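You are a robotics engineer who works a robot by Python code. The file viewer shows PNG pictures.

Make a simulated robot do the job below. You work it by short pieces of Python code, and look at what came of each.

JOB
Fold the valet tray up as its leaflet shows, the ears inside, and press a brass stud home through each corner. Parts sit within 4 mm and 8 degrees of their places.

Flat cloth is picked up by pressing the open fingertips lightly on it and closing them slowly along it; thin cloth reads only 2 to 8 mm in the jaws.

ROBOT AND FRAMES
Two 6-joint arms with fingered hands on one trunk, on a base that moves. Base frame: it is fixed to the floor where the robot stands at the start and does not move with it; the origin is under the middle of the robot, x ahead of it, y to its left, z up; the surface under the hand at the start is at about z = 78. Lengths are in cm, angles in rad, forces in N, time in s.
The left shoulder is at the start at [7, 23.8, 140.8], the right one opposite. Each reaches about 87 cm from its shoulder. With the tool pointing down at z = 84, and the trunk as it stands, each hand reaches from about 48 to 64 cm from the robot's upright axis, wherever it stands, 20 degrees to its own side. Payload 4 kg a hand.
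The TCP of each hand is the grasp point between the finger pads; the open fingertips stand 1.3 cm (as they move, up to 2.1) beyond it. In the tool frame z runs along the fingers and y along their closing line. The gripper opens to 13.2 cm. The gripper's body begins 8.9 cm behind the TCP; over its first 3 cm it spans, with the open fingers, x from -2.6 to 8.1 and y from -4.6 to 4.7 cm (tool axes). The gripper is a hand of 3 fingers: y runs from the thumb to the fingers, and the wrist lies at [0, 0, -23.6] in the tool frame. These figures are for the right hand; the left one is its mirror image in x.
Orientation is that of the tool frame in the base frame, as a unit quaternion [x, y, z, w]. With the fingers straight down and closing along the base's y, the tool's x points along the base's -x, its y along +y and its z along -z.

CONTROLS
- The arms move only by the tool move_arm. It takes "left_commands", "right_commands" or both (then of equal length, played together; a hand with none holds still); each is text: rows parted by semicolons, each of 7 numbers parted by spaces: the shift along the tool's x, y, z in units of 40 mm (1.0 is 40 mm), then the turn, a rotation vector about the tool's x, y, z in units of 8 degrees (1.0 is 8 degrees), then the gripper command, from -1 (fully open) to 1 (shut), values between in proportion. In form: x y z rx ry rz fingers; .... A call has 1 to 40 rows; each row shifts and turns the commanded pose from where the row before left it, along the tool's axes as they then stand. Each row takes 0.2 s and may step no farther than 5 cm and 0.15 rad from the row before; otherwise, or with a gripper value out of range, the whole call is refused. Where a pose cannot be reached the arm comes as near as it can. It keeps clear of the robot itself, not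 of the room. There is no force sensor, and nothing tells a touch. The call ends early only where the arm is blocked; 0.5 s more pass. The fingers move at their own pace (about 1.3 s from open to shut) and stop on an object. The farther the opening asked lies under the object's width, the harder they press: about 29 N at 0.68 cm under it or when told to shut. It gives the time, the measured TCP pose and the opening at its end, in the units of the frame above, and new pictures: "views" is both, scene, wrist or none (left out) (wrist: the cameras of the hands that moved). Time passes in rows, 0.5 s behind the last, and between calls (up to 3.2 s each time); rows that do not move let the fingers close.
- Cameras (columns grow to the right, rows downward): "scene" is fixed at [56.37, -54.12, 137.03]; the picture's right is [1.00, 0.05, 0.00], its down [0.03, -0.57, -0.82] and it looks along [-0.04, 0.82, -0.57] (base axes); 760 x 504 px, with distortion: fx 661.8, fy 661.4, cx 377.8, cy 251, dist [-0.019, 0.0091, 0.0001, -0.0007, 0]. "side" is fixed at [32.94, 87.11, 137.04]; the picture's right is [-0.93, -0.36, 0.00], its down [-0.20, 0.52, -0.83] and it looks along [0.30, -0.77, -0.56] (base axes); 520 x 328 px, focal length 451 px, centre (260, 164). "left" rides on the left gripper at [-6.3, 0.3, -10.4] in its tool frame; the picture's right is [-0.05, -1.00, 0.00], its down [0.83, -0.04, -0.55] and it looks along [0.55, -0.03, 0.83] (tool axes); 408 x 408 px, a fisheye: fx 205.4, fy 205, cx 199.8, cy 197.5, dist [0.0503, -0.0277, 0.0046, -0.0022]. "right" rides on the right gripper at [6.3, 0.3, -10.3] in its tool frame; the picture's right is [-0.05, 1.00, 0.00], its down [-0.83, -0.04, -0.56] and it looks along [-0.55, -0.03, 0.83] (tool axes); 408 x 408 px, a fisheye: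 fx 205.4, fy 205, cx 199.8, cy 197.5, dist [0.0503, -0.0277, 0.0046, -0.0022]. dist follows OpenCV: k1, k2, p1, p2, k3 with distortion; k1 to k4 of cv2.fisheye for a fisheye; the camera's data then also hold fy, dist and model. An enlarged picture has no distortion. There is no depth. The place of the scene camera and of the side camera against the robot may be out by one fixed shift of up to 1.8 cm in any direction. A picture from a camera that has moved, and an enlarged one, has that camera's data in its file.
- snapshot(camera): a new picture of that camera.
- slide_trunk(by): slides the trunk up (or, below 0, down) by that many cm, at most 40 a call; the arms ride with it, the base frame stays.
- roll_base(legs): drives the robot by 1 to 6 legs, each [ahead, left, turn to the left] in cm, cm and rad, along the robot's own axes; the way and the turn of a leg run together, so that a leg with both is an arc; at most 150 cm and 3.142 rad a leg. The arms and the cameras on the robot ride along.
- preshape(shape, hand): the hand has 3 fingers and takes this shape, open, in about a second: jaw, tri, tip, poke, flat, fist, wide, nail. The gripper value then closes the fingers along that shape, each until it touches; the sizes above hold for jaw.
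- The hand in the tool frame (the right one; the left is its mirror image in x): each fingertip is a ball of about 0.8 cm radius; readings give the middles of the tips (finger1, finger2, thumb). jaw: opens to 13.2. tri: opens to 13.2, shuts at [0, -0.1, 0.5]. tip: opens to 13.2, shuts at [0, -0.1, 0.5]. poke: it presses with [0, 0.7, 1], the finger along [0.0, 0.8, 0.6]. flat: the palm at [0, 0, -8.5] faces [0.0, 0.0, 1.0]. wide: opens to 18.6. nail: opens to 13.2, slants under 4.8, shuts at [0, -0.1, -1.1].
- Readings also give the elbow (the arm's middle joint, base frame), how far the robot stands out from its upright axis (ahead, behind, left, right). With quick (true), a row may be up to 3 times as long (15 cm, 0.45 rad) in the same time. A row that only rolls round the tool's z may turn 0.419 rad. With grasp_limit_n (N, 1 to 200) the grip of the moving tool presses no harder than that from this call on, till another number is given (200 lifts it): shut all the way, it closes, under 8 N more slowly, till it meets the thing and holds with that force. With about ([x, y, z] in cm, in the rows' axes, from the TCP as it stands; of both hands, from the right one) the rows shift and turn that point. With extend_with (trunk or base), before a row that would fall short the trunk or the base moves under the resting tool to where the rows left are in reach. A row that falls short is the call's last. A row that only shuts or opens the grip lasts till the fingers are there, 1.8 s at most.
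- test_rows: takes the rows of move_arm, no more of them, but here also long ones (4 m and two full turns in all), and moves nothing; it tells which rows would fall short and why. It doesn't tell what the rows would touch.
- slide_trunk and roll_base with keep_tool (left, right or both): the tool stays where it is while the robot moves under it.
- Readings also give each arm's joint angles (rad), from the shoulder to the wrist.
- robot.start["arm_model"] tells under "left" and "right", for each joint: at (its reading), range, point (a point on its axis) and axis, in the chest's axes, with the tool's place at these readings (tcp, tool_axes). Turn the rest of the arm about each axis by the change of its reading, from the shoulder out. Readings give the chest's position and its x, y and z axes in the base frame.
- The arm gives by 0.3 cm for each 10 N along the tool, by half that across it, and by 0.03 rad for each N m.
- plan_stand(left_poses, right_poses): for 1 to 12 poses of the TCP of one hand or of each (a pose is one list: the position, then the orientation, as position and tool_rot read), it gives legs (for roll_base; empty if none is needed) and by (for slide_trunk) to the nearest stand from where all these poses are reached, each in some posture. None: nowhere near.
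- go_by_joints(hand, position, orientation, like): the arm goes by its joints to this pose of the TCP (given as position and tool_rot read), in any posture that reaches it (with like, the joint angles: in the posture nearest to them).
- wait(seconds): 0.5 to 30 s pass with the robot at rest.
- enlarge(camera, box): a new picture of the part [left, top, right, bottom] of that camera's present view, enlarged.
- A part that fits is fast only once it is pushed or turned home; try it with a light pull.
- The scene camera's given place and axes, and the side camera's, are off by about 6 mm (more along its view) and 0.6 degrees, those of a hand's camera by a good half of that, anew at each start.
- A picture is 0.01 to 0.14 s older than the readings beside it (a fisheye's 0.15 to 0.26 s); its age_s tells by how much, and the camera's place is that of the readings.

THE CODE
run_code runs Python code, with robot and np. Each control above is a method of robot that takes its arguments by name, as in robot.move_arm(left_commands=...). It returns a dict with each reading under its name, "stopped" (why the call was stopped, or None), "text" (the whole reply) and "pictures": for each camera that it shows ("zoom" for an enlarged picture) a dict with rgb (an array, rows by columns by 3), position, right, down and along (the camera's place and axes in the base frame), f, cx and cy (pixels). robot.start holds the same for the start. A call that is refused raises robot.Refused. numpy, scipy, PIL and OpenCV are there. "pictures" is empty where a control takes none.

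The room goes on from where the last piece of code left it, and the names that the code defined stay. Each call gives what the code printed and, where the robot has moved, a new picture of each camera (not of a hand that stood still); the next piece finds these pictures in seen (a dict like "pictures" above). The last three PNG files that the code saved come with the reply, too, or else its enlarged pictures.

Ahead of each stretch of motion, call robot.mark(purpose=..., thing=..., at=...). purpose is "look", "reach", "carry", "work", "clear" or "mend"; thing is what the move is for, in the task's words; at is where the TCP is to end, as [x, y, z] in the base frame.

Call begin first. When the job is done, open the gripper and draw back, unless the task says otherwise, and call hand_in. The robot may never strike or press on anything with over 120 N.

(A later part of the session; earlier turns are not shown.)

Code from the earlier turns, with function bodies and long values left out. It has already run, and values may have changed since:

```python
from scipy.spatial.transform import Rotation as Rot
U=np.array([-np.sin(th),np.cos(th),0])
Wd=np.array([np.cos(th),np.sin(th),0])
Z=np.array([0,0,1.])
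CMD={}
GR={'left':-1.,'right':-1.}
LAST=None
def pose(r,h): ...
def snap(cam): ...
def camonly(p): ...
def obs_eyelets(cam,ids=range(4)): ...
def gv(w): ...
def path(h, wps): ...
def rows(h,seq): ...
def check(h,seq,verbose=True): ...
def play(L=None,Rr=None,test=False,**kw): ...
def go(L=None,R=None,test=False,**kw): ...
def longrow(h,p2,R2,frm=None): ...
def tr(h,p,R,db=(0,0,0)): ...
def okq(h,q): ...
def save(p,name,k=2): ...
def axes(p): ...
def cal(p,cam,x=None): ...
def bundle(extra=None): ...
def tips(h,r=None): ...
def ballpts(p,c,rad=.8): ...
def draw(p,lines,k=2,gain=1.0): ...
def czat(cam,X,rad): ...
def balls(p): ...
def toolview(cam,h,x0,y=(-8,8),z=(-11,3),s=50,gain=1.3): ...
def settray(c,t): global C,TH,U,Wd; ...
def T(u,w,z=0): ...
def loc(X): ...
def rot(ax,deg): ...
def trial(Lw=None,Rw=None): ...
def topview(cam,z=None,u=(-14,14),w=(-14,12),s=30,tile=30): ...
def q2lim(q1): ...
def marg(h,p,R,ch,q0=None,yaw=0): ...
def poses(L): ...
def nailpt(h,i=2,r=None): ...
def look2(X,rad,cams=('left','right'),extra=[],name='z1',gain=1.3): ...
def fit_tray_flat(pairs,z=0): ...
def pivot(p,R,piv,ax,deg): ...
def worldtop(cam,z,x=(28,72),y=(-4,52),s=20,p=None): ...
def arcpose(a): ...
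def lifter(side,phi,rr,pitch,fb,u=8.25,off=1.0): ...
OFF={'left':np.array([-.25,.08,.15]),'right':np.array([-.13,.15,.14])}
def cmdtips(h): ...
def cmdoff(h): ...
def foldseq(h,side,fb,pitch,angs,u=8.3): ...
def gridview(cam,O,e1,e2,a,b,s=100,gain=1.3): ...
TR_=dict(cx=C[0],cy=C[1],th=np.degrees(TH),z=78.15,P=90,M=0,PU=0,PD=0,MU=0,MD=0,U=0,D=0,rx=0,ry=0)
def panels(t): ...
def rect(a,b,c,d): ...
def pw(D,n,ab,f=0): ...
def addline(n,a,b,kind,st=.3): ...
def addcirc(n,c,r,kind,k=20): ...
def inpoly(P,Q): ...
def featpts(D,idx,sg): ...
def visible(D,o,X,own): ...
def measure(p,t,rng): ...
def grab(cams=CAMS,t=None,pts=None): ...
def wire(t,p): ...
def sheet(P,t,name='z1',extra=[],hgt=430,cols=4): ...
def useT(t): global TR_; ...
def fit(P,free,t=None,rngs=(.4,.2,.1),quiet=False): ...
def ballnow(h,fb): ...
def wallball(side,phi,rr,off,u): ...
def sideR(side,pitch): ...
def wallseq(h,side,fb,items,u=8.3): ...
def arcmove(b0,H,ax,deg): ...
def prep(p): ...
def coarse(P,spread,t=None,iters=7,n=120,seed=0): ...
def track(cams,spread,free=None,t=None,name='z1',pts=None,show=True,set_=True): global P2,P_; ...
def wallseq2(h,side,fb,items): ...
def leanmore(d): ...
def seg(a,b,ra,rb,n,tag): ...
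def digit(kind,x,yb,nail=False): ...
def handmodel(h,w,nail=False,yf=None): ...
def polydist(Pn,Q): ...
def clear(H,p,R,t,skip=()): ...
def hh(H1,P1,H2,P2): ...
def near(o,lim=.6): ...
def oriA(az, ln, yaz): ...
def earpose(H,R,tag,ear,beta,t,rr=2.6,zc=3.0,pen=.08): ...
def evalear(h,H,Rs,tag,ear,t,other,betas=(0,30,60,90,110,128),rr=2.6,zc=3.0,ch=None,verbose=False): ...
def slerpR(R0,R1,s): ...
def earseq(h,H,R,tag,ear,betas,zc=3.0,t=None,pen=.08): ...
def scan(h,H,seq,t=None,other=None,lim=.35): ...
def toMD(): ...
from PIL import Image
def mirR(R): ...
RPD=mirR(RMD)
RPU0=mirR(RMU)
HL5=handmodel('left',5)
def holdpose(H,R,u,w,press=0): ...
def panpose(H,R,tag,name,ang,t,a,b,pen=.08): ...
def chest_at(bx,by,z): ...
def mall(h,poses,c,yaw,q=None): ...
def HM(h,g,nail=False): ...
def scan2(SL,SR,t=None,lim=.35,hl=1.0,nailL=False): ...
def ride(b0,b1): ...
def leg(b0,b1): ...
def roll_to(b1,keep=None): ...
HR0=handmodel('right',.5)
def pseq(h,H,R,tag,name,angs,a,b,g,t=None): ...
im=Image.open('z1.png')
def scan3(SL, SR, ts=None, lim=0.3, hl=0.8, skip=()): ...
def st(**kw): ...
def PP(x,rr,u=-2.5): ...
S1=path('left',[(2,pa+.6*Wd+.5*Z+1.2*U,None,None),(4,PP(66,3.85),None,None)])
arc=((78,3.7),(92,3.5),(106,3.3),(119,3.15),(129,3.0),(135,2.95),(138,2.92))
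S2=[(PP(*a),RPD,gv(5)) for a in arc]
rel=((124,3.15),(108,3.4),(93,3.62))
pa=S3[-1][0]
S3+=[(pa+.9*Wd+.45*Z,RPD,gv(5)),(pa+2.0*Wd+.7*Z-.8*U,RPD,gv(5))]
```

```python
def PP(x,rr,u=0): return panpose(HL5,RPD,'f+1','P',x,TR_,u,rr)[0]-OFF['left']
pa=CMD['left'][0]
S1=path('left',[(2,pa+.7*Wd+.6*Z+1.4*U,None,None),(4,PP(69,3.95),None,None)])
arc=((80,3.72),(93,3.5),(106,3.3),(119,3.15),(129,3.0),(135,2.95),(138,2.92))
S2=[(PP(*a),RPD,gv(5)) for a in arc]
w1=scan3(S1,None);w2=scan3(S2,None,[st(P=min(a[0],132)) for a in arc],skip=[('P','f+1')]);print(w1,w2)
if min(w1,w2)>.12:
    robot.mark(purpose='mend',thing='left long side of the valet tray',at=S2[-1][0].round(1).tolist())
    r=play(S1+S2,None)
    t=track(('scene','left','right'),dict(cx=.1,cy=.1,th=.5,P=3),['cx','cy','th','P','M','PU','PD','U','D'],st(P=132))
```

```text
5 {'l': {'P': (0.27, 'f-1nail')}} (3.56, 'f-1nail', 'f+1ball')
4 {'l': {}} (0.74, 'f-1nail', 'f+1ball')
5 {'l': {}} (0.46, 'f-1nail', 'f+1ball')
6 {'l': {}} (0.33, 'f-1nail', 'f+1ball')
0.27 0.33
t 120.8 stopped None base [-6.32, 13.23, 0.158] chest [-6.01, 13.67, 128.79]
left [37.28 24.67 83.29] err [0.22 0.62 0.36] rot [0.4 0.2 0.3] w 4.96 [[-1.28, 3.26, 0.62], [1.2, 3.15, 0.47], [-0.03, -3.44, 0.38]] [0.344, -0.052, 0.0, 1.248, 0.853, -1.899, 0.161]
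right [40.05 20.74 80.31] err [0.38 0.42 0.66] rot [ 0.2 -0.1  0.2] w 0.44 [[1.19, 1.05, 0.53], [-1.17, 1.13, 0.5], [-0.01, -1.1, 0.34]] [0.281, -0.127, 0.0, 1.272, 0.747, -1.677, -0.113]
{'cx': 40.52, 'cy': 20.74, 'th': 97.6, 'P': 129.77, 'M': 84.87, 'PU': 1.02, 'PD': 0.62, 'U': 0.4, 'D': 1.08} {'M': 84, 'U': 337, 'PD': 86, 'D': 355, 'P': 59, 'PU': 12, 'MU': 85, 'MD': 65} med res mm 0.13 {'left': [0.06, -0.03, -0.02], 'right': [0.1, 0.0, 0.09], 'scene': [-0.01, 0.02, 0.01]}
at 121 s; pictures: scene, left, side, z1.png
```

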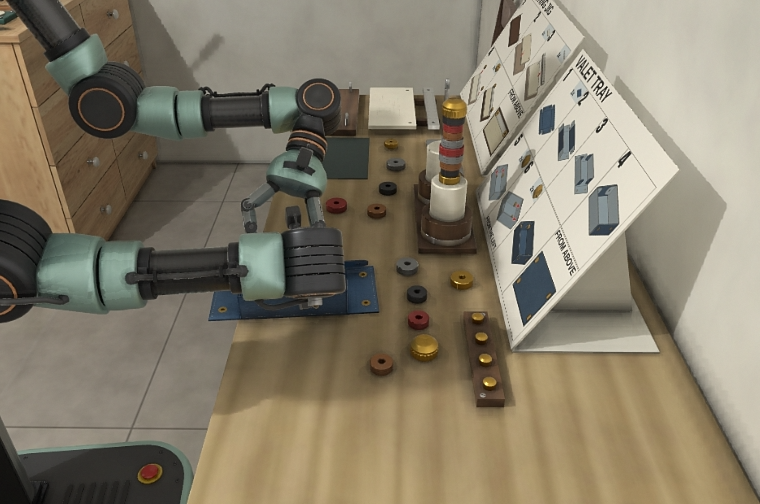

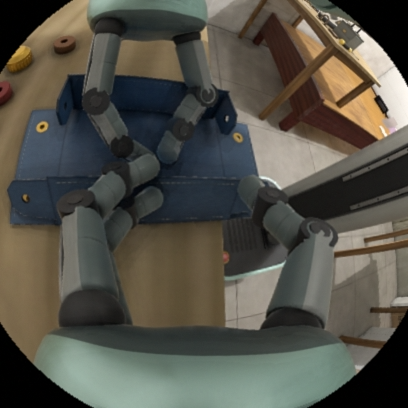

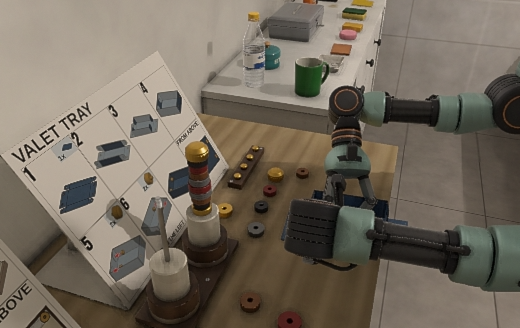

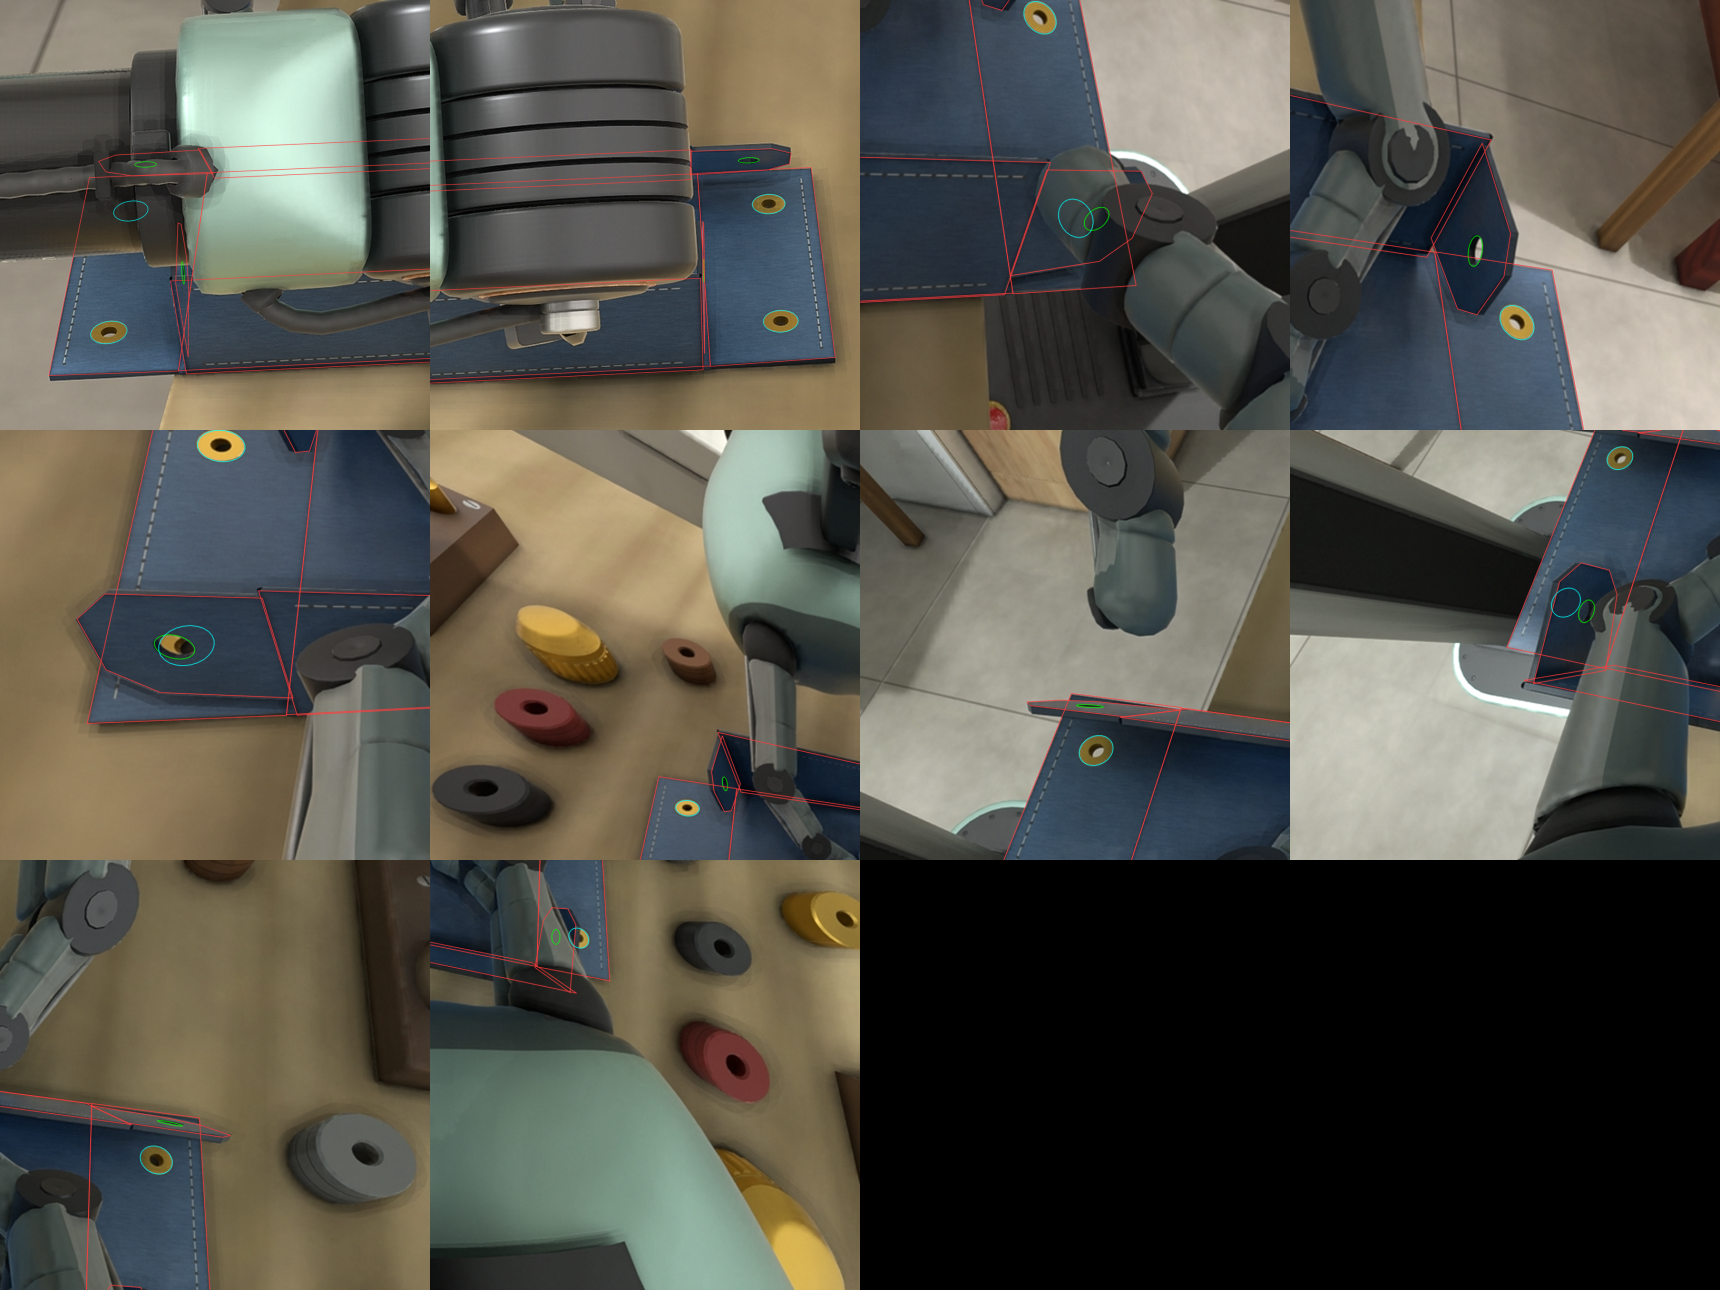

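```python
t1=st(P=91)
rel=((141.5,2.9),(141.5,2.9),(126,3.15),(109,3.42),(94,3.68))
S3=[(PP(*a),RPD,gv(5)) for a in rel];pa=S3[-1][0]
e0=earseq('left',HL5,RPD,'f+1','PD',[-14],zc=3.45,t=t1)[0][0]
pb=pa+1.9*Wd+.7*Z-.8*U
S3+=[(pa+.9*Wd+.45*Z,RPD,gv(5)),(pb,RPD,gv(5))]+[(pb+(e0-pb)*s+(.5*Wd+.3*Z)*np.sin(np.pi*s),RPD,gv(5)) for s in(.2,.47,.74,.92,1)]
w1=scan3(S3[2:5],None,[st(P=a) for a in(124,108,93)],lim=.6,skip=[('P','f+1')]);w2=scan3(S3[5:],None,t1,lim=.6);print(w1,w2)
if min(w1,w2)>.3:
    robot.mark(purpose='reach',thing='far left ear of the valet tray',at=e0.round(1).tolist())
    r=play(S3,None)
    t=track(('scene','side','left','right'),dict(cx=.1,cy=.1,th=.5,P=4),['cx','cy','th','P','M','PU','PD','MU','U','D'],t1)
    print(cmdoff('left'))
```

```text
5 {'l': {'PD': (0.51, 'f-1nail')}} (5.51, 'Tnail', 'f+1mid')
6 {'l': {'PD': (0.41, 'f-1nail')}} (5.33, 'Tnail', 'f+1mid')
0.67 0.41
t 123.6 stopped None base [-6.32, 13.23, 0.158] chest [-6.0, 13.7, 128.64]
left [46.58 28.87 83.73] err [0.22 0.54 0.09] rot [0.2 0.3 0.3] w 4.96 [[-1.28, 3.26, 0.62], [1.19, 3.33, 0.51], [-0.03, -3.44, 0.38]] [0.824, 0.005, 0.0, 0.476, 0.846, -1.731, -0.082]
right [40.07 20.77 80.29] err [0.4  0.45 0.64] rot [0.3 0.  0.1] w 0.49 [[1.19, 1.05, 0.53], [-1.17, 1.13, 0.5], [-0.01, -1.1, 0.34]] [0.279, -0.127, 0.0, 1.274, 0.747, -1.677, -0.113]
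{'cx': 40.53, 'cy': 20.8, 'th': 97.6, 'P': 93.98, 'M': 84.5, 'PU': 1.78, 'PD': 0.38, 'MU': 86.58, 'U': 0.58, 'D': 1.07} {'M': 115, 'U': 382, 'P': 117, 'PD': 126, 'D': 423, 'PU': 69, 'MU': 70, 'MD': 7} med res mm 0.12 {'left': [0.12, 0.07, -0.05], 'right': [0.12, -0.04, 0.09], 'scene': [0.0, 0.01, 0.04], 'side': [0.02, -0.03, 0.06]}
(array([0.23, 0.55, 0.08]), array([-0.02, -0.  ,  0.01]))
at 124 s; pictures: scene, left, side, z1.png
```

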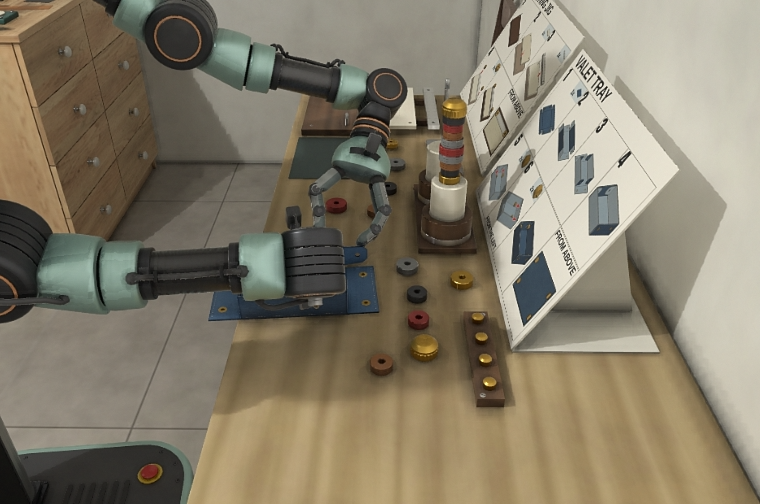

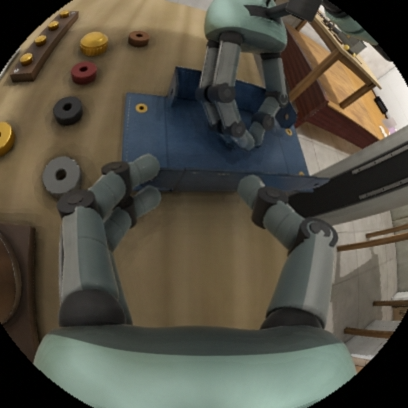

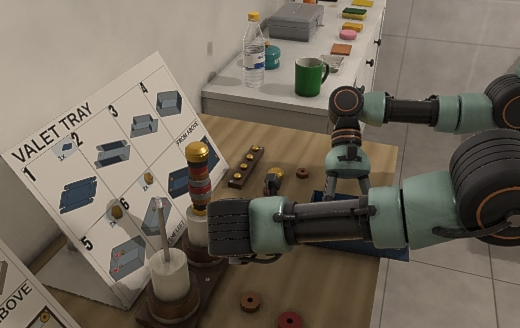

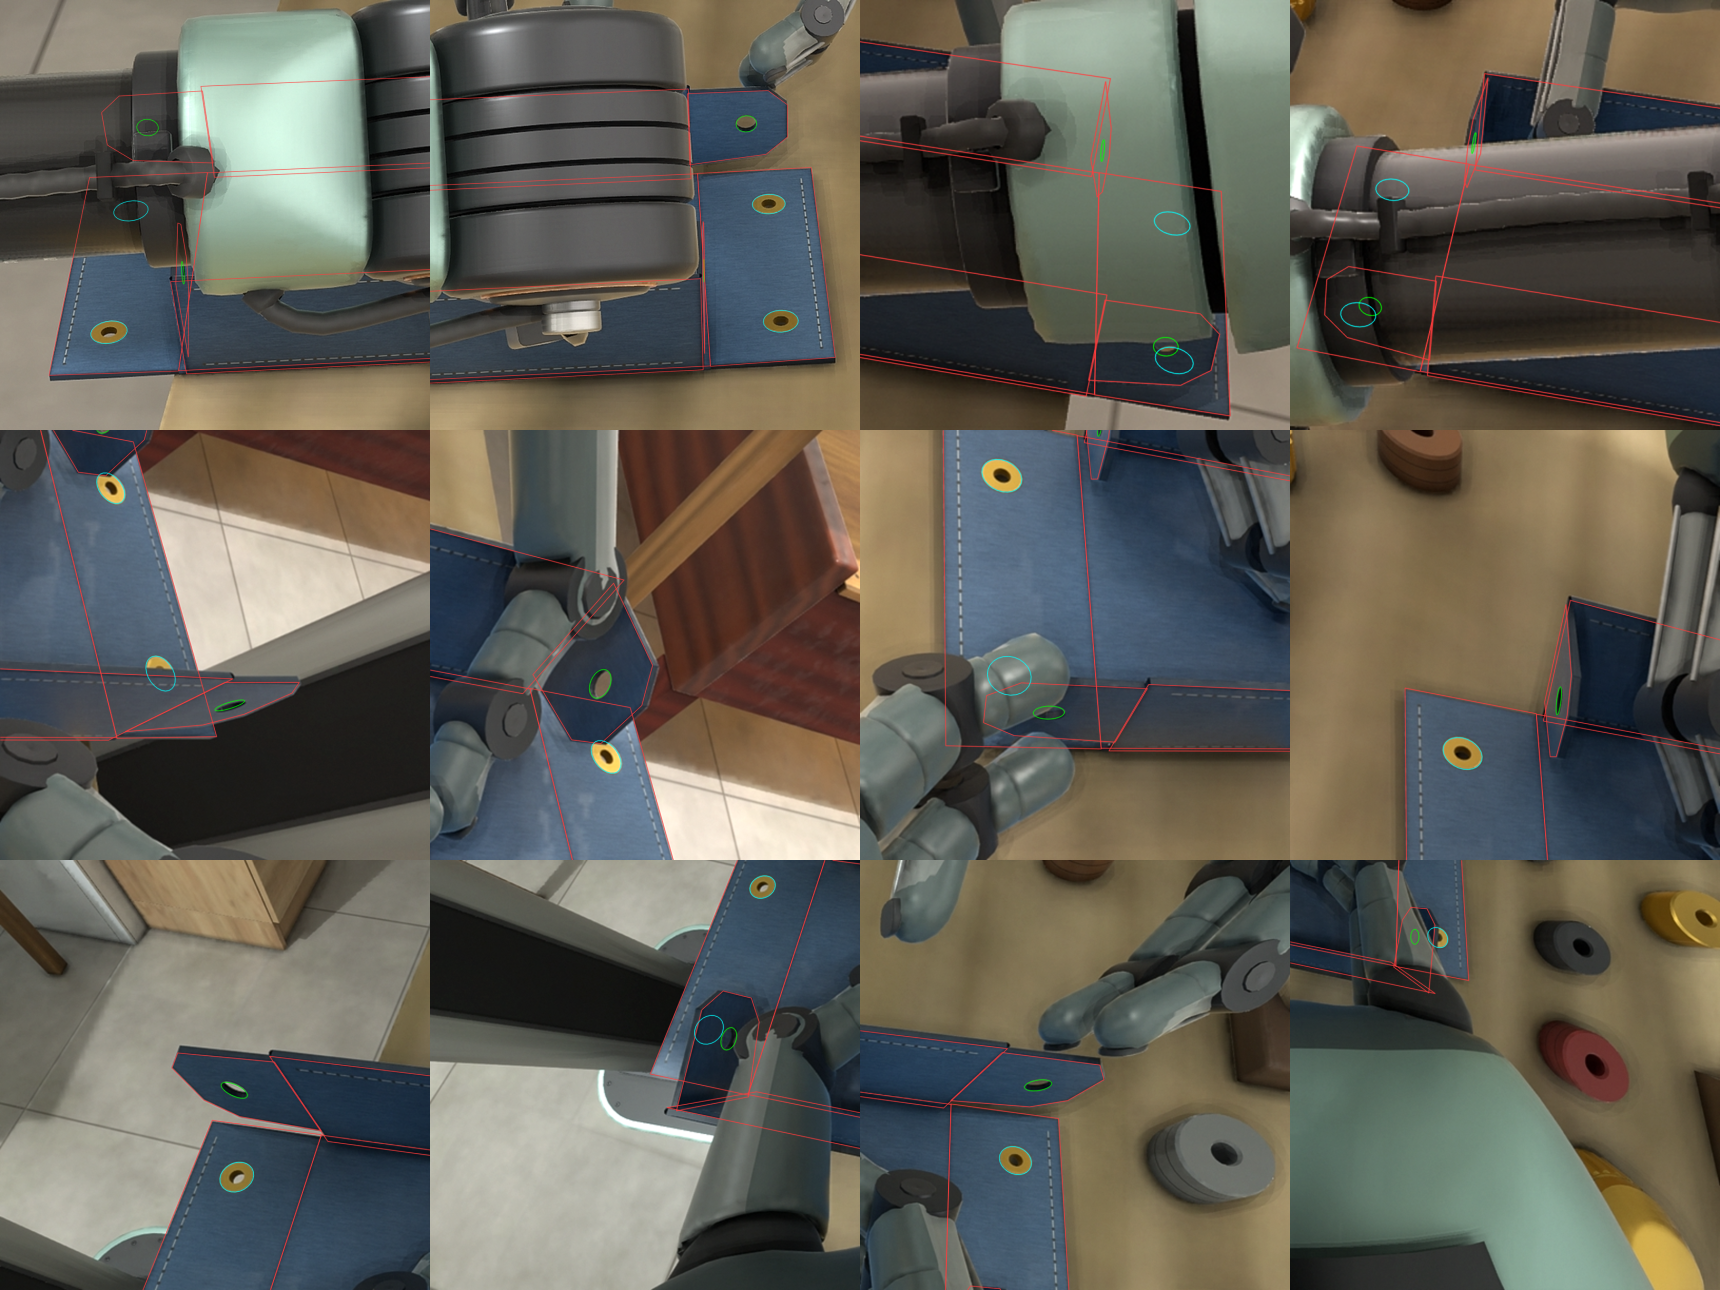

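```python
OFF['left']=np.array([.22,.55,.11])
def EP(h,H,R,tag,ear,b,rr,zc=3.2,t=None): return (earpose(H,R,tag,ear,b,t or TR_,rr,zc)[0]-OFF[h],R,GR[h])
bs=[0,15,30,45,60,75,90,103,115,125,131,133]
t1=st(P=93)
S=[EP('left',HL5,RPD,'f+1','PD',b,np.interp(b,[0,128],[2.9,2.45]),3.25,t1) for b in bs]
w=scan3(S,None,[st(P=93,PD=b) for b in bs],lim=.3,skip=[('PD','f+1ball'),('PD','f+1nail'),('PD','f+1dist')]);print(w)
if w>.1:
    robot.mark(purpose='work',thing='far left ear of the valet tray',at=S[-1][0].round(1).tolist())
    r=play(S,None)
    t=track(('scene','left','right'),dict(cx=.1,cy=.1,th=.5,P=3,PD=4),['cx','cy','th','P','M','PU','PD','MU','U','D'],st(PD=132,P=93))
    print(cmdoff('left'))
```

```text
11 {'l': {'P': (0.28, 'f+1mid'), 'PD': (0.27, 'f+1mid')}} (1.67, 'f-1nail', 'f+1prox')
0.27
t 126.3 stopped None base [-6.32, 13.22, 0.158] chest [-6.03, 13.67, 128.65]
left [43.47 24.31 83.44] err [0.19 0.55 0.11] rot [0.2 0.2 0.4] w 5.01 [[-1.28, 3.26, 0.62], [1.2, 3.29, 0.47], [-0.03, -3.44, 0.38]] [0.592, -0.066, 0.0, 0.873, 0.826, -1.801, 0.075]
right [40.08 20.73 80.32] err [0.41 0.41 0.67] rot [ 0.4 -0.1  0.1] w 0.43 [[1.19, 1.05, 0.53], [-1.17, 1.13, 0.5], [-0.01, -1.1, 0.34]] [0.279, -0.127, 0.0, 1.274, 0.747, -1.677, -0.113]
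{'cx': 40.48, 'cy': 20.76, 'th': 97.6, 'P': 92.82, 'M': 84.66, 'PU': 1.27, 'PD': 129.78, 'MU': 86.76, 'U': 0.56, 'D': 1.19} {'M': 76, 'U': 351, 'D': 329, 'MU': 69, 'P': 48, 'PU': 54, 'MD': 7} med res mm 0.11 {'left': [-0.04, -0.1, 0.02], 'right': [0.08, -0.01, 0.1], 'scene': [-0.03, 0.01, 0.02]}
(array([0.26, 0.54, 0.11]), array([-0.07,  0.02, -0.01]))
at 126 s; pictures: scene, left, side, z1.png
```

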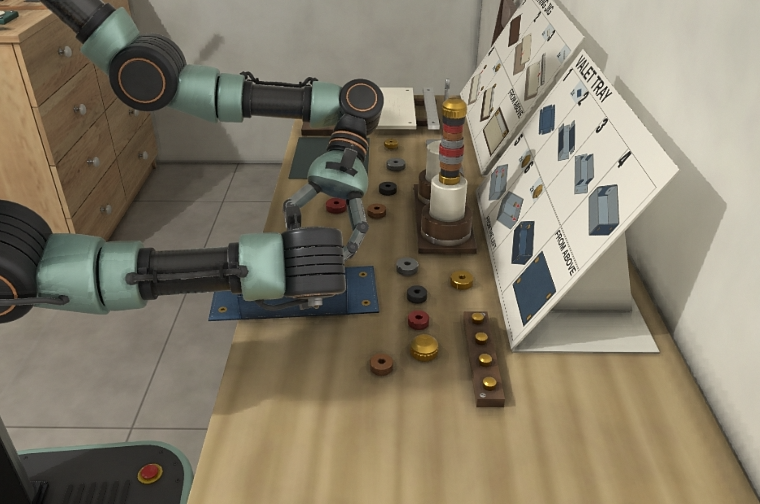

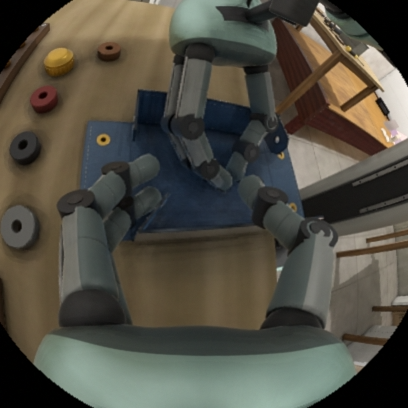

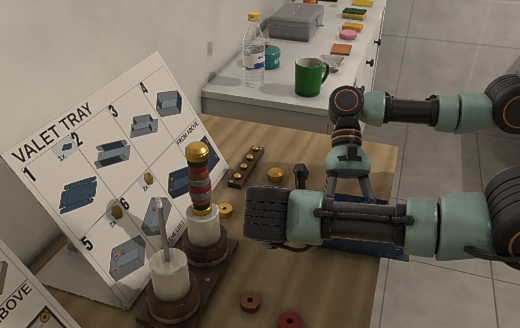

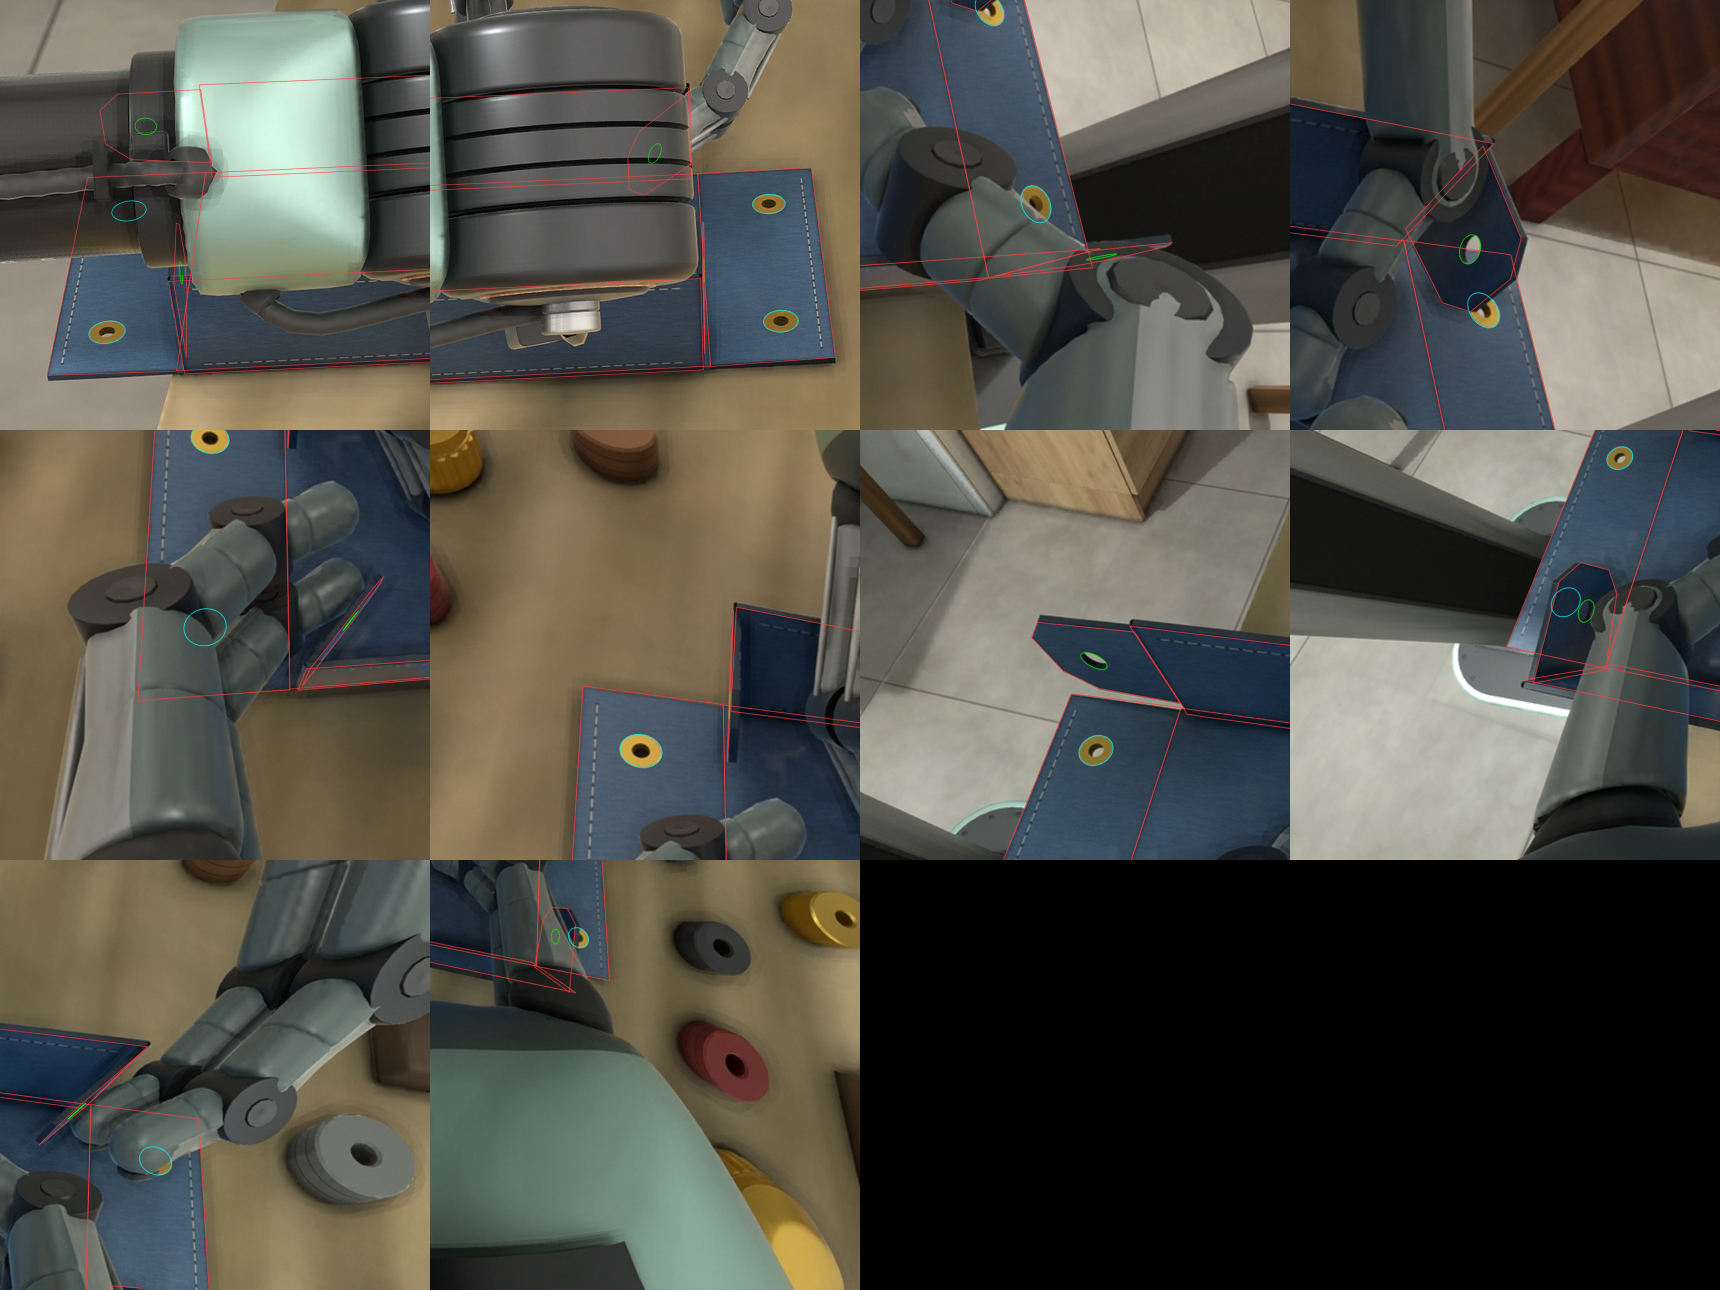

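```python
TR_['PD']=87.5;TR_['MD']=88.8
chN=np.array(LAST['chest position']);yawN=LAST['robot x, y, heading'][2];oth=(HR0,pose(LAST,'right'))
def evalp(h,H,R,tag,name,items,t,q=None):
    worst=9;im=9
    for k,(ang,a,b) in enumerate(items):
        p,tt=panpose(H,R,tag,name,ang,t,a,b);c=clear(H,p,R,tt,skip=[(name,tag+'ball'),(name,tag+'nail')]);c[name]=(c[name][0]+.25,0)
        worst=min(worst,min(v[0] for v in c.values()),hh(H,(p,R),*oth)[0]-.6)
        if worst>0 and k in(0,len(items)-3,len(items)-1): m,q=marg(h,p,R,chN,q,yawN);im=min(im,m)
    return round(worst,2),round(float(im),2)
res=[];t1=st(P=91)
for op in(3.5,5):
  H=handmodel('left',op)
  for az in(125,132,139):
    for ln in(52,58,64):
      for roll in(120,130,140):
        res.append((*evalp('left',H,oriA(az,ln,roll),'T','PU',[(b,np.interp(b,[0,128],[2.9,2.55]),3.2) for b in(-16,0,45,90,115,133)],t1),op,az,ln,roll))
print([r for r in sorted(res,reverse=True) if r[1]>-.01][:12])
res=[];t2=st(P=91,PU=87)
for op in(5,7):
  H=handmodel('left',op)
  for az in(115,130):
    for ln in(60,68,76):
      for roll in(130,150,170):
        res.append((*evalp('left',H,oriA(az,ln,roll),'T','U',[(a,4.5,3.0) for a in(-12,0,30,60,90)],t2),op,az,ln,roll))
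print([r for r in sorted(res,reverse=True) if r[1]>-.01][:12])
```

```text
[(0.26, 0.01, 5, 139, 64, 130), (0.24, 0.01, 3.5, 139, 64, 130), (0.15, 0.09, 5, 132, 64, 120), (0.15, 0.02, 5, 132, 58, 130), (0.14, -0.0, 3.5, 132, 58, 140), (0.13, 0.07, 3.5, 132, 64, 130), (0.12, 0.07, 5, 132, 64, 130), (0.12, 0.05, 3.5, 132, 64, 140), (0.11, 0.03, 5, 139, 64, 120), (0.07, 0.03, 5, 132, 58, 120), (0.04, -0.0, 5, 132, 58, 140), (0.02, 0.06, 5, 132, 64, 140)]
[(0.02, 0.23, 7, 115, 76, 170), (-0.02, 9.0, 7, 115, 76, 150), (-0.05, 9.0, 7, 130, 76, 170), (-0.12, 9.0, 7, 115, 68, 170), (-0.14, 9.0, 7, 130, 76, 150), (-0.17, 9.0, 7, 115, 68, 150), (-0.21, 9.0, 5, 115, 76, 170), (-0.24, 9.0, 7, 130, 68, 170), (-0.24, 9.0, 5, 130, 76, 170), (-0.25, 9.0, 7, 130, 76, 130), (-0.27, 9.0, 7, 115, 60, 170), (-0.3, 9.0, 7, 115, 60, 150)]
at 126 s; pictures: none, as the robot has not moved
```

```python
RMUm=RPU0;t1=st(P=92.5)
rel=[EP('left',HL5,RPD,'f+1','PD',b,rr,3.25,t1) for b,rr in((117,2.72),(98,3.05),(78,3.2))]
pa=rel[-1][0];e0=EP('left',HL5,RPU0,'f-1','PU',-16,2.9,3.35,t1)[0]
ang=np.degrees(Rot.from_matrix(RPD.T@RPU0).magnitude());print(ang)
WL=[(1,rel[0][0],None,None),(1,rel[1][0],None,None),(1,rel[2][0],None,None),(2,pa+2.2*Z+.3*Wd,slerpR(RPD,RPU0,.03),None),
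    (4,T(-3,8.5,8.6)-OFF['left'],slerpR(RPD,RPU0,.27),None),(7,T(4.5,10,7.6)-OFF['left'],slerpR(RPD,RPU0,.70),None),(5,e0+.5*Wd+.5*Z,RPU0,None),(1,e0,None,None)]
S=path('left',WL)
w=scan3(S[2:],None,t1,lim=.5);print(w)
if w>.2 and trial(WL):
    robot.mark(purpose='reach',thing='near left ear of the valet tray',at=e0.round(1).tolist())
    r=play(S,None)
    t=track(('scene','side','left','right'),dict(cx=.1,cy=.1,th=.5,P=3,PD=3),['cx','cy','th','P','M','PU','PD','MU','U','D'],t1)
    print(cmdoff('left'))
```

```text
149.3934135370904
0 {'l': {'PD': (0.44, 'f+1ball')}} (1.19, 'Tball', 'f+1mid')
1 {'l': {'PD': (0.41, 'f+1ball')}} (1.99, 'Tball', 'f+1mid')
19 {'l': {'PU': (0.2, 'f+1nail')}} (7.01, 'Tnail', 'f+1ball')
0.2
at 126 s; pictures: none, as the robot has not moved
```

```python
e0=EP('left',HL5,RPU0,'f-1','PU',-16,2.9,3.5,t1)[0]
WL[-2]=(5,e0+.5*Wd+.5*Z,RPU0,None);WL[-1]=(1,e0,None,None)
S=path('left',WL)
w=scan3(S[2:],None,t1,lim=.5);print(w)
if w>.25 and trial(WL):
    robot.mark(purpose='reach',thing='near left ear of the valet tray',at=e0.round(1).tolist())
    r=play(S,None)
    t=track(('scene','side','left','right'),dict(cx=.1,cy=.1,th=.5,P=3,PD=3),['cx','cy','th','P','M','PU','PD','MU','U','D'],t1)
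    print(cmdoff('left'))
```

```text
0 {'l': {'PD': (0.44, 'f+1ball')}} (1.19, 'Tball', 'f+1mid')
1 {'l': {'PD': (0.41, 'f+1ball')}} (1.99, 'Tball', 'f+1mid')
19 {'l': {'PU': (0.34, 'f+1nail')}} (7.09, 'Tnail', 'f+1ball')
0.34
Traceback (most recent call last):
  File "code103", line 6, in <module>
    if w>.25 and trial(WL):
                 ~~~~~^^^^
  File "code19", line 19, in trial
    if Lw: a['left_commands']=rows('left',path('left',Lw))
                              ~~~~^^^^^^^^^^^^^^^^^^^^^^^^
  File "code12", line 49, in rows
    assert np.linalg.norm(d)<4.99 and np.linalg.norm(rv)<.1499,(h,len(out),np.linalg.norm(d),np.linalg.norm(rv))
           ^^^^^^^^^^^^^^^^^^^^^^^^^^^^^^^^^^^^^^^^^^^^^^^^^^^
AssertionError: ('left', 5, np.float64(1.1263456039921262), np.float64(0.156444416820942))
at 126 s; pictures: none, as the robot has not moved
```

```python
WL[4]=(5,)+WL[4][1:];WL[5]=(8,)+WL[5][1:];WL[6]=(6,)+WL[6][1:]
S=path('left',WL)
w=scan3(S[2:],None,t1,lim=.4);print(w)
if w>.25 and trial(WL):
    robot.mark(purpose='reach',thing='near left ear of the valet tray',at=e0.round(1).tolist())
    r=play(S,None)
    t=track(('scene','side','left','right'),dict(cx=.1,cy=.1,th=.5,P=3,PD=3),['cx','cy','th','P','M','PU','PD','MU','U','D'],t1)
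    print(cmdoff('left'))
```

```text
22 {'l': {'PU': (0.34, 'f+1nail')}} (7.09, 'Tnail', 'f+1ball')
0.34
t 132.3 stopped None base [-6.32, 13.23, 0.158] chest [-6.28, 13.76, 128.65]
left [32.11 26.52 84.66] err [0.39 0.52 0.25] rot [0.1 0.3 0.5] w 5.0 [[-1.28, 3.26, 0.62], [1.2, 3.29, 0.47], [-0.03, -3.44, 0.38]] [-0.339, 0.033, 0.0, 1.997, 0.956, -1.227, 2.793]
right [40.08 20.74 80.31] err [0.41 0.42 0.66] rot [ 0.2 -0.   0. ] w 0.47 [[1.19, 1.05, 0.53], [-1.17, 1.13, 0.5], [-0.01, -1.1, 0.34]] [0.284, -0.127, 0.0, 1.267, 0.749, -1.676, -0.115]
{'cx': 40.5, 'cy': 20.75, 'th': 97.61, 'P': 91.68, 'M': 84.17, 'PU': 1.39, 'PD': 85.67, 'MU': 87.36, 'U': 0.57, 'D': 1.15} {'M': 134, 'U': 307, 'D': 353, 'P': 349, 'PU': 118, 'PD': 65, 'MD': 43, 'MU': 32} med res mm 0.11 {'left': [0.02, 0.08, -0.02], 'right': [0.1, 0.03, 0.08], 'scene': [-0.01, 0.02, 0.02], 'side': [0.01, -0.03, -0.01]}
(array([0.18, 0.38, 0.23]), array([0.21, 0.13, 0.01]))
at 132 s; pictures: scene, left, side, z1.png
```

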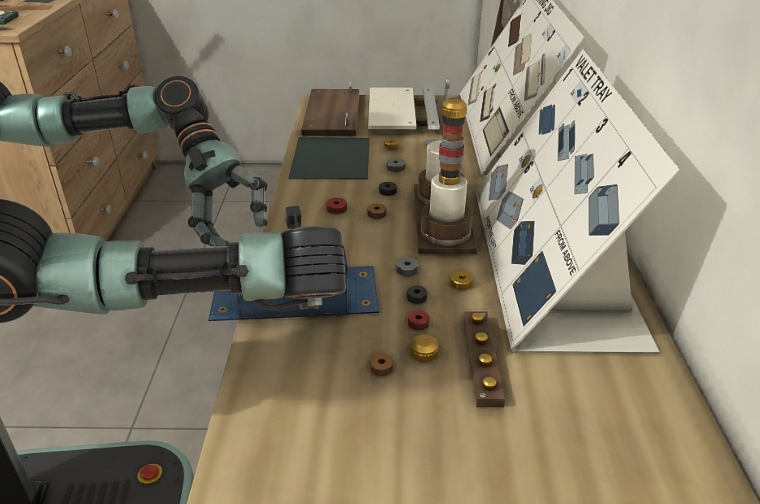

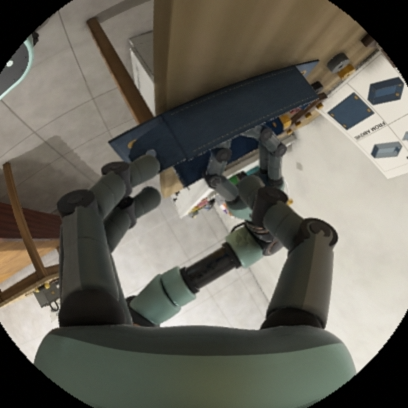

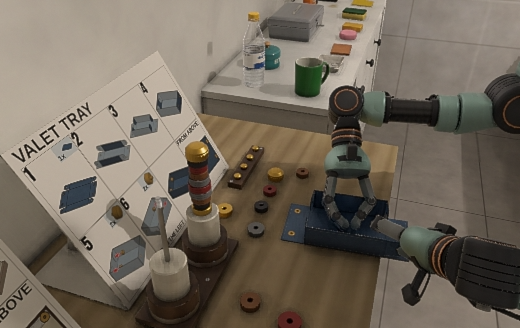

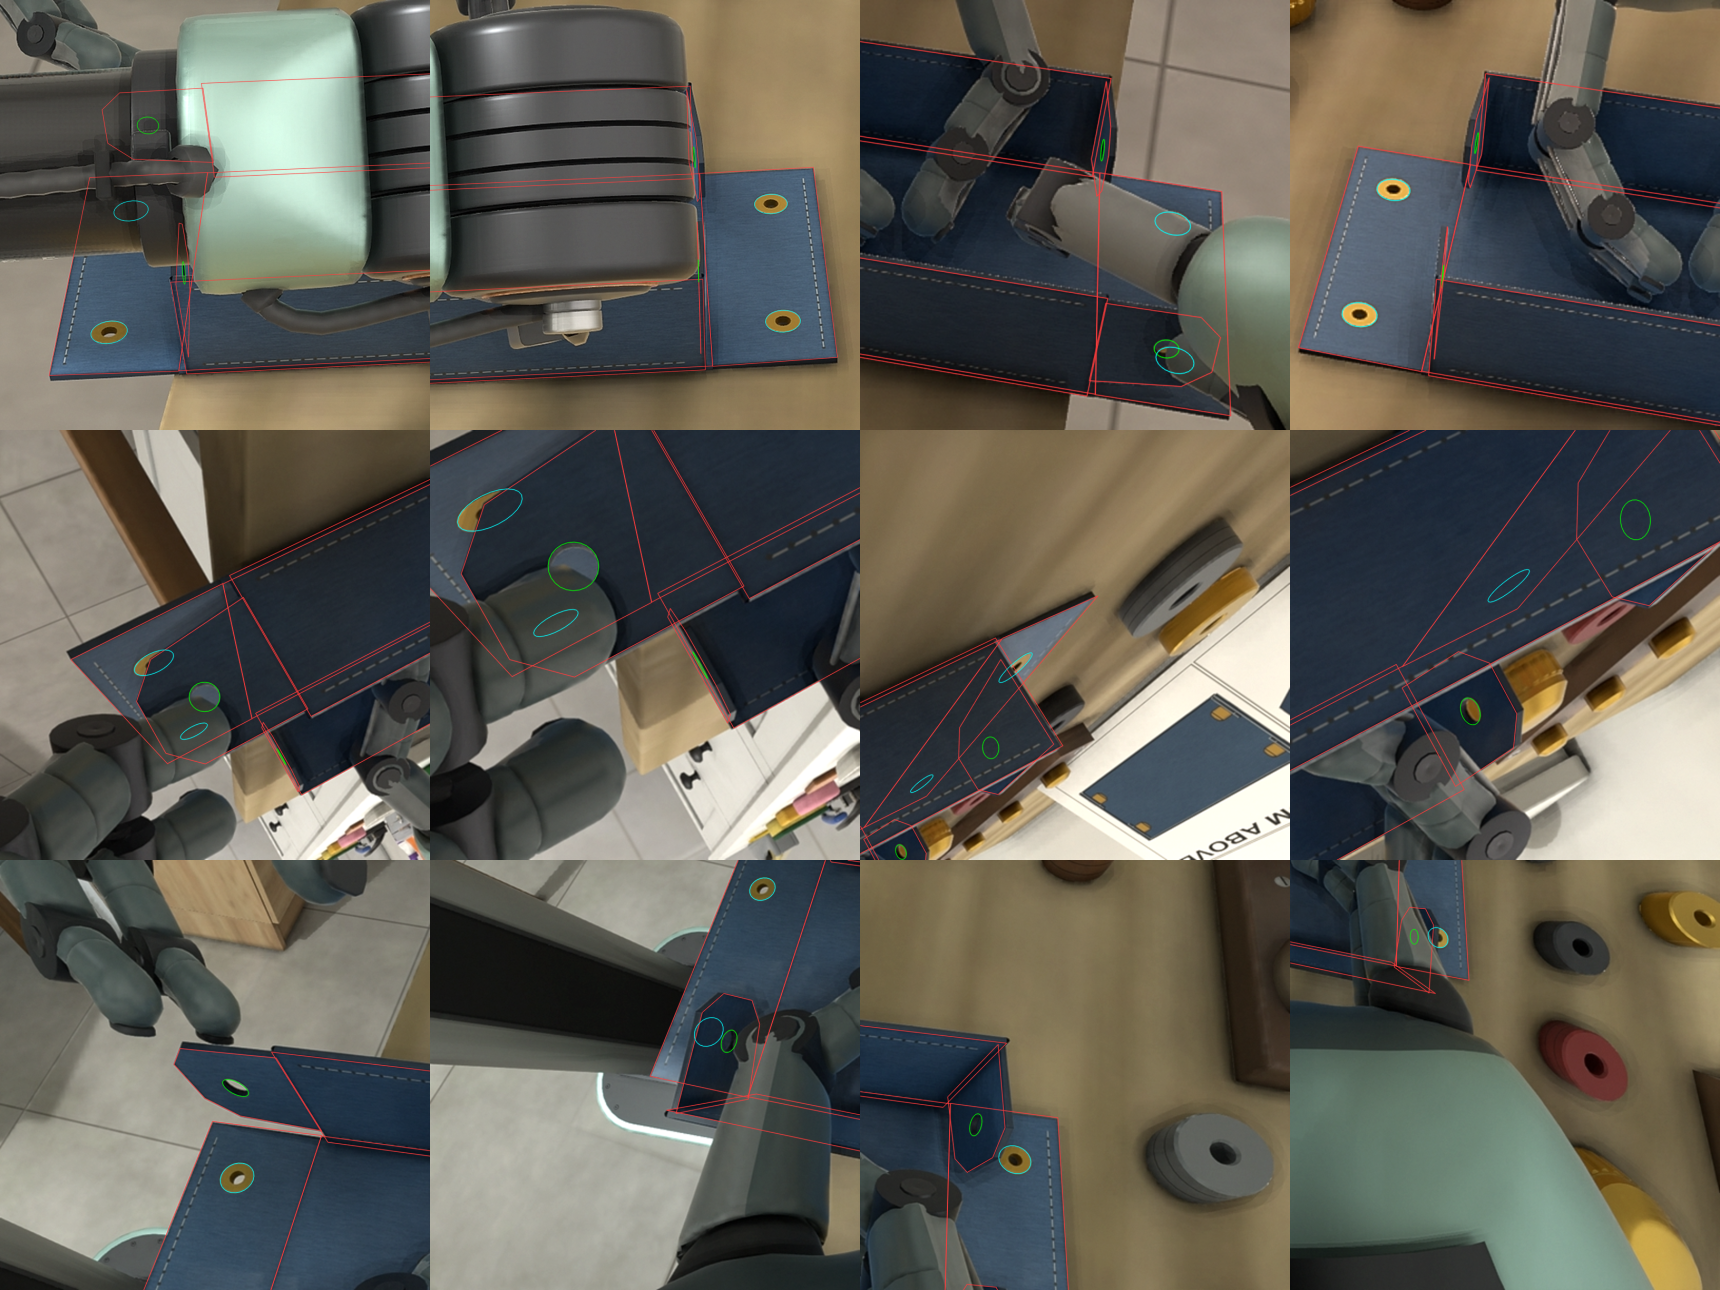

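```python
OFF['left']=np.array([.28,.45,.23])
bs=[0,15,30,45,60,75,90,103,115,125,131,134]
t1=st(P=91)
S=[EP('left',HL5,RPU0,'f-1','PU',b,np.interp(b,[0,128],[2.9,2.45]),3.28,t1) for b in bs]
w=scan3(S,None,[st(P=91,PU=b) for b in bs],lim=.3,skip=[('PU','f-1ball'),('PU','f-1nail'),('PU','f-1dist')]);print(w)
tt=robot.test_rows(left_commands=rows('left',S))['text'];print(tt[:300])
if w>.1 and tt.startswith('every'):
    robot.mark(purpose='work',thing='near left ear of the valet tray',at=S[-1][0].round(1).tolist())
    r=play(S,None)
    t=track(('side','left','right'),dict(cx=.1,cy=.1,th=.5,P=3,PU=4),['cx','cy','th','P','M','PU','PD','U','D'],st(PU=132,P=91))
    print(cmdoff('left'))
```

```text
11 {'l': {'P': (0.2, 'f-1mid'), 'PU': (0.18, 'f-1mid')}} (3.46, 'Tnail', 'f+1dist')
0.18
every row is in reach
left fingertips at the last pose, as now bent (base frame): [[34.0, 23.0, 81.3], [33.2, 21.4, 82.9], [39.1, 23.4, 85.8]]
t 135.2 stopped None base [-6.32, 13.22, 0.158] chest [-6.27, 13.73, 128.65]
left [36.11 23.16 84.14] err [0.27 0.53 0.18] rot [0.1 0.5 0.4] w 5.03 [[-1.19, 3.3, 0.52], [1.2, 3.29, 0.47], [-0.03, -3.44, 0.38]] [-0.229, -0.129, 0.0, 1.883, 0.815, -1.267, 2.756]
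right [40.07 20.75 80.3 ] err [0.4  0.43 0.65] rot [ 0.4 -0.1  0.1] w 0.45 [[1.19, 1.05, 0.53], [-1.17, 1.13, 0.5], [-0.01, -1.1, 0.34]] [0.284, -0.127, 0.0, 1.267, 0.749, -1.676, -0.115]
{'cx': 40.49, 'cy': 20.83, 'th': 97.63, 'P': 91.12, 'M': 84.29, 'PU': 133.38, 'PD': 85.85, 'U': 0.27, 'D': 1.07} {'P': 324, 'PU': 31, 'M': 81, 'U': 136, 'D': 198, 'PD': 69, 'MD': 64, 'MU': 33} med res mm 0.12 {'left': [0.08, 0.07, 0.03], 'right': [0.05, -0.08, 0.13], 'side': [0.02, -0.02, 0.0]}
(array([0.2 , 0.49, 0.19]), array([ 0.07,  0.04, -0.01]))
at 135 s; pictures: scene, left, side, z1.png
```

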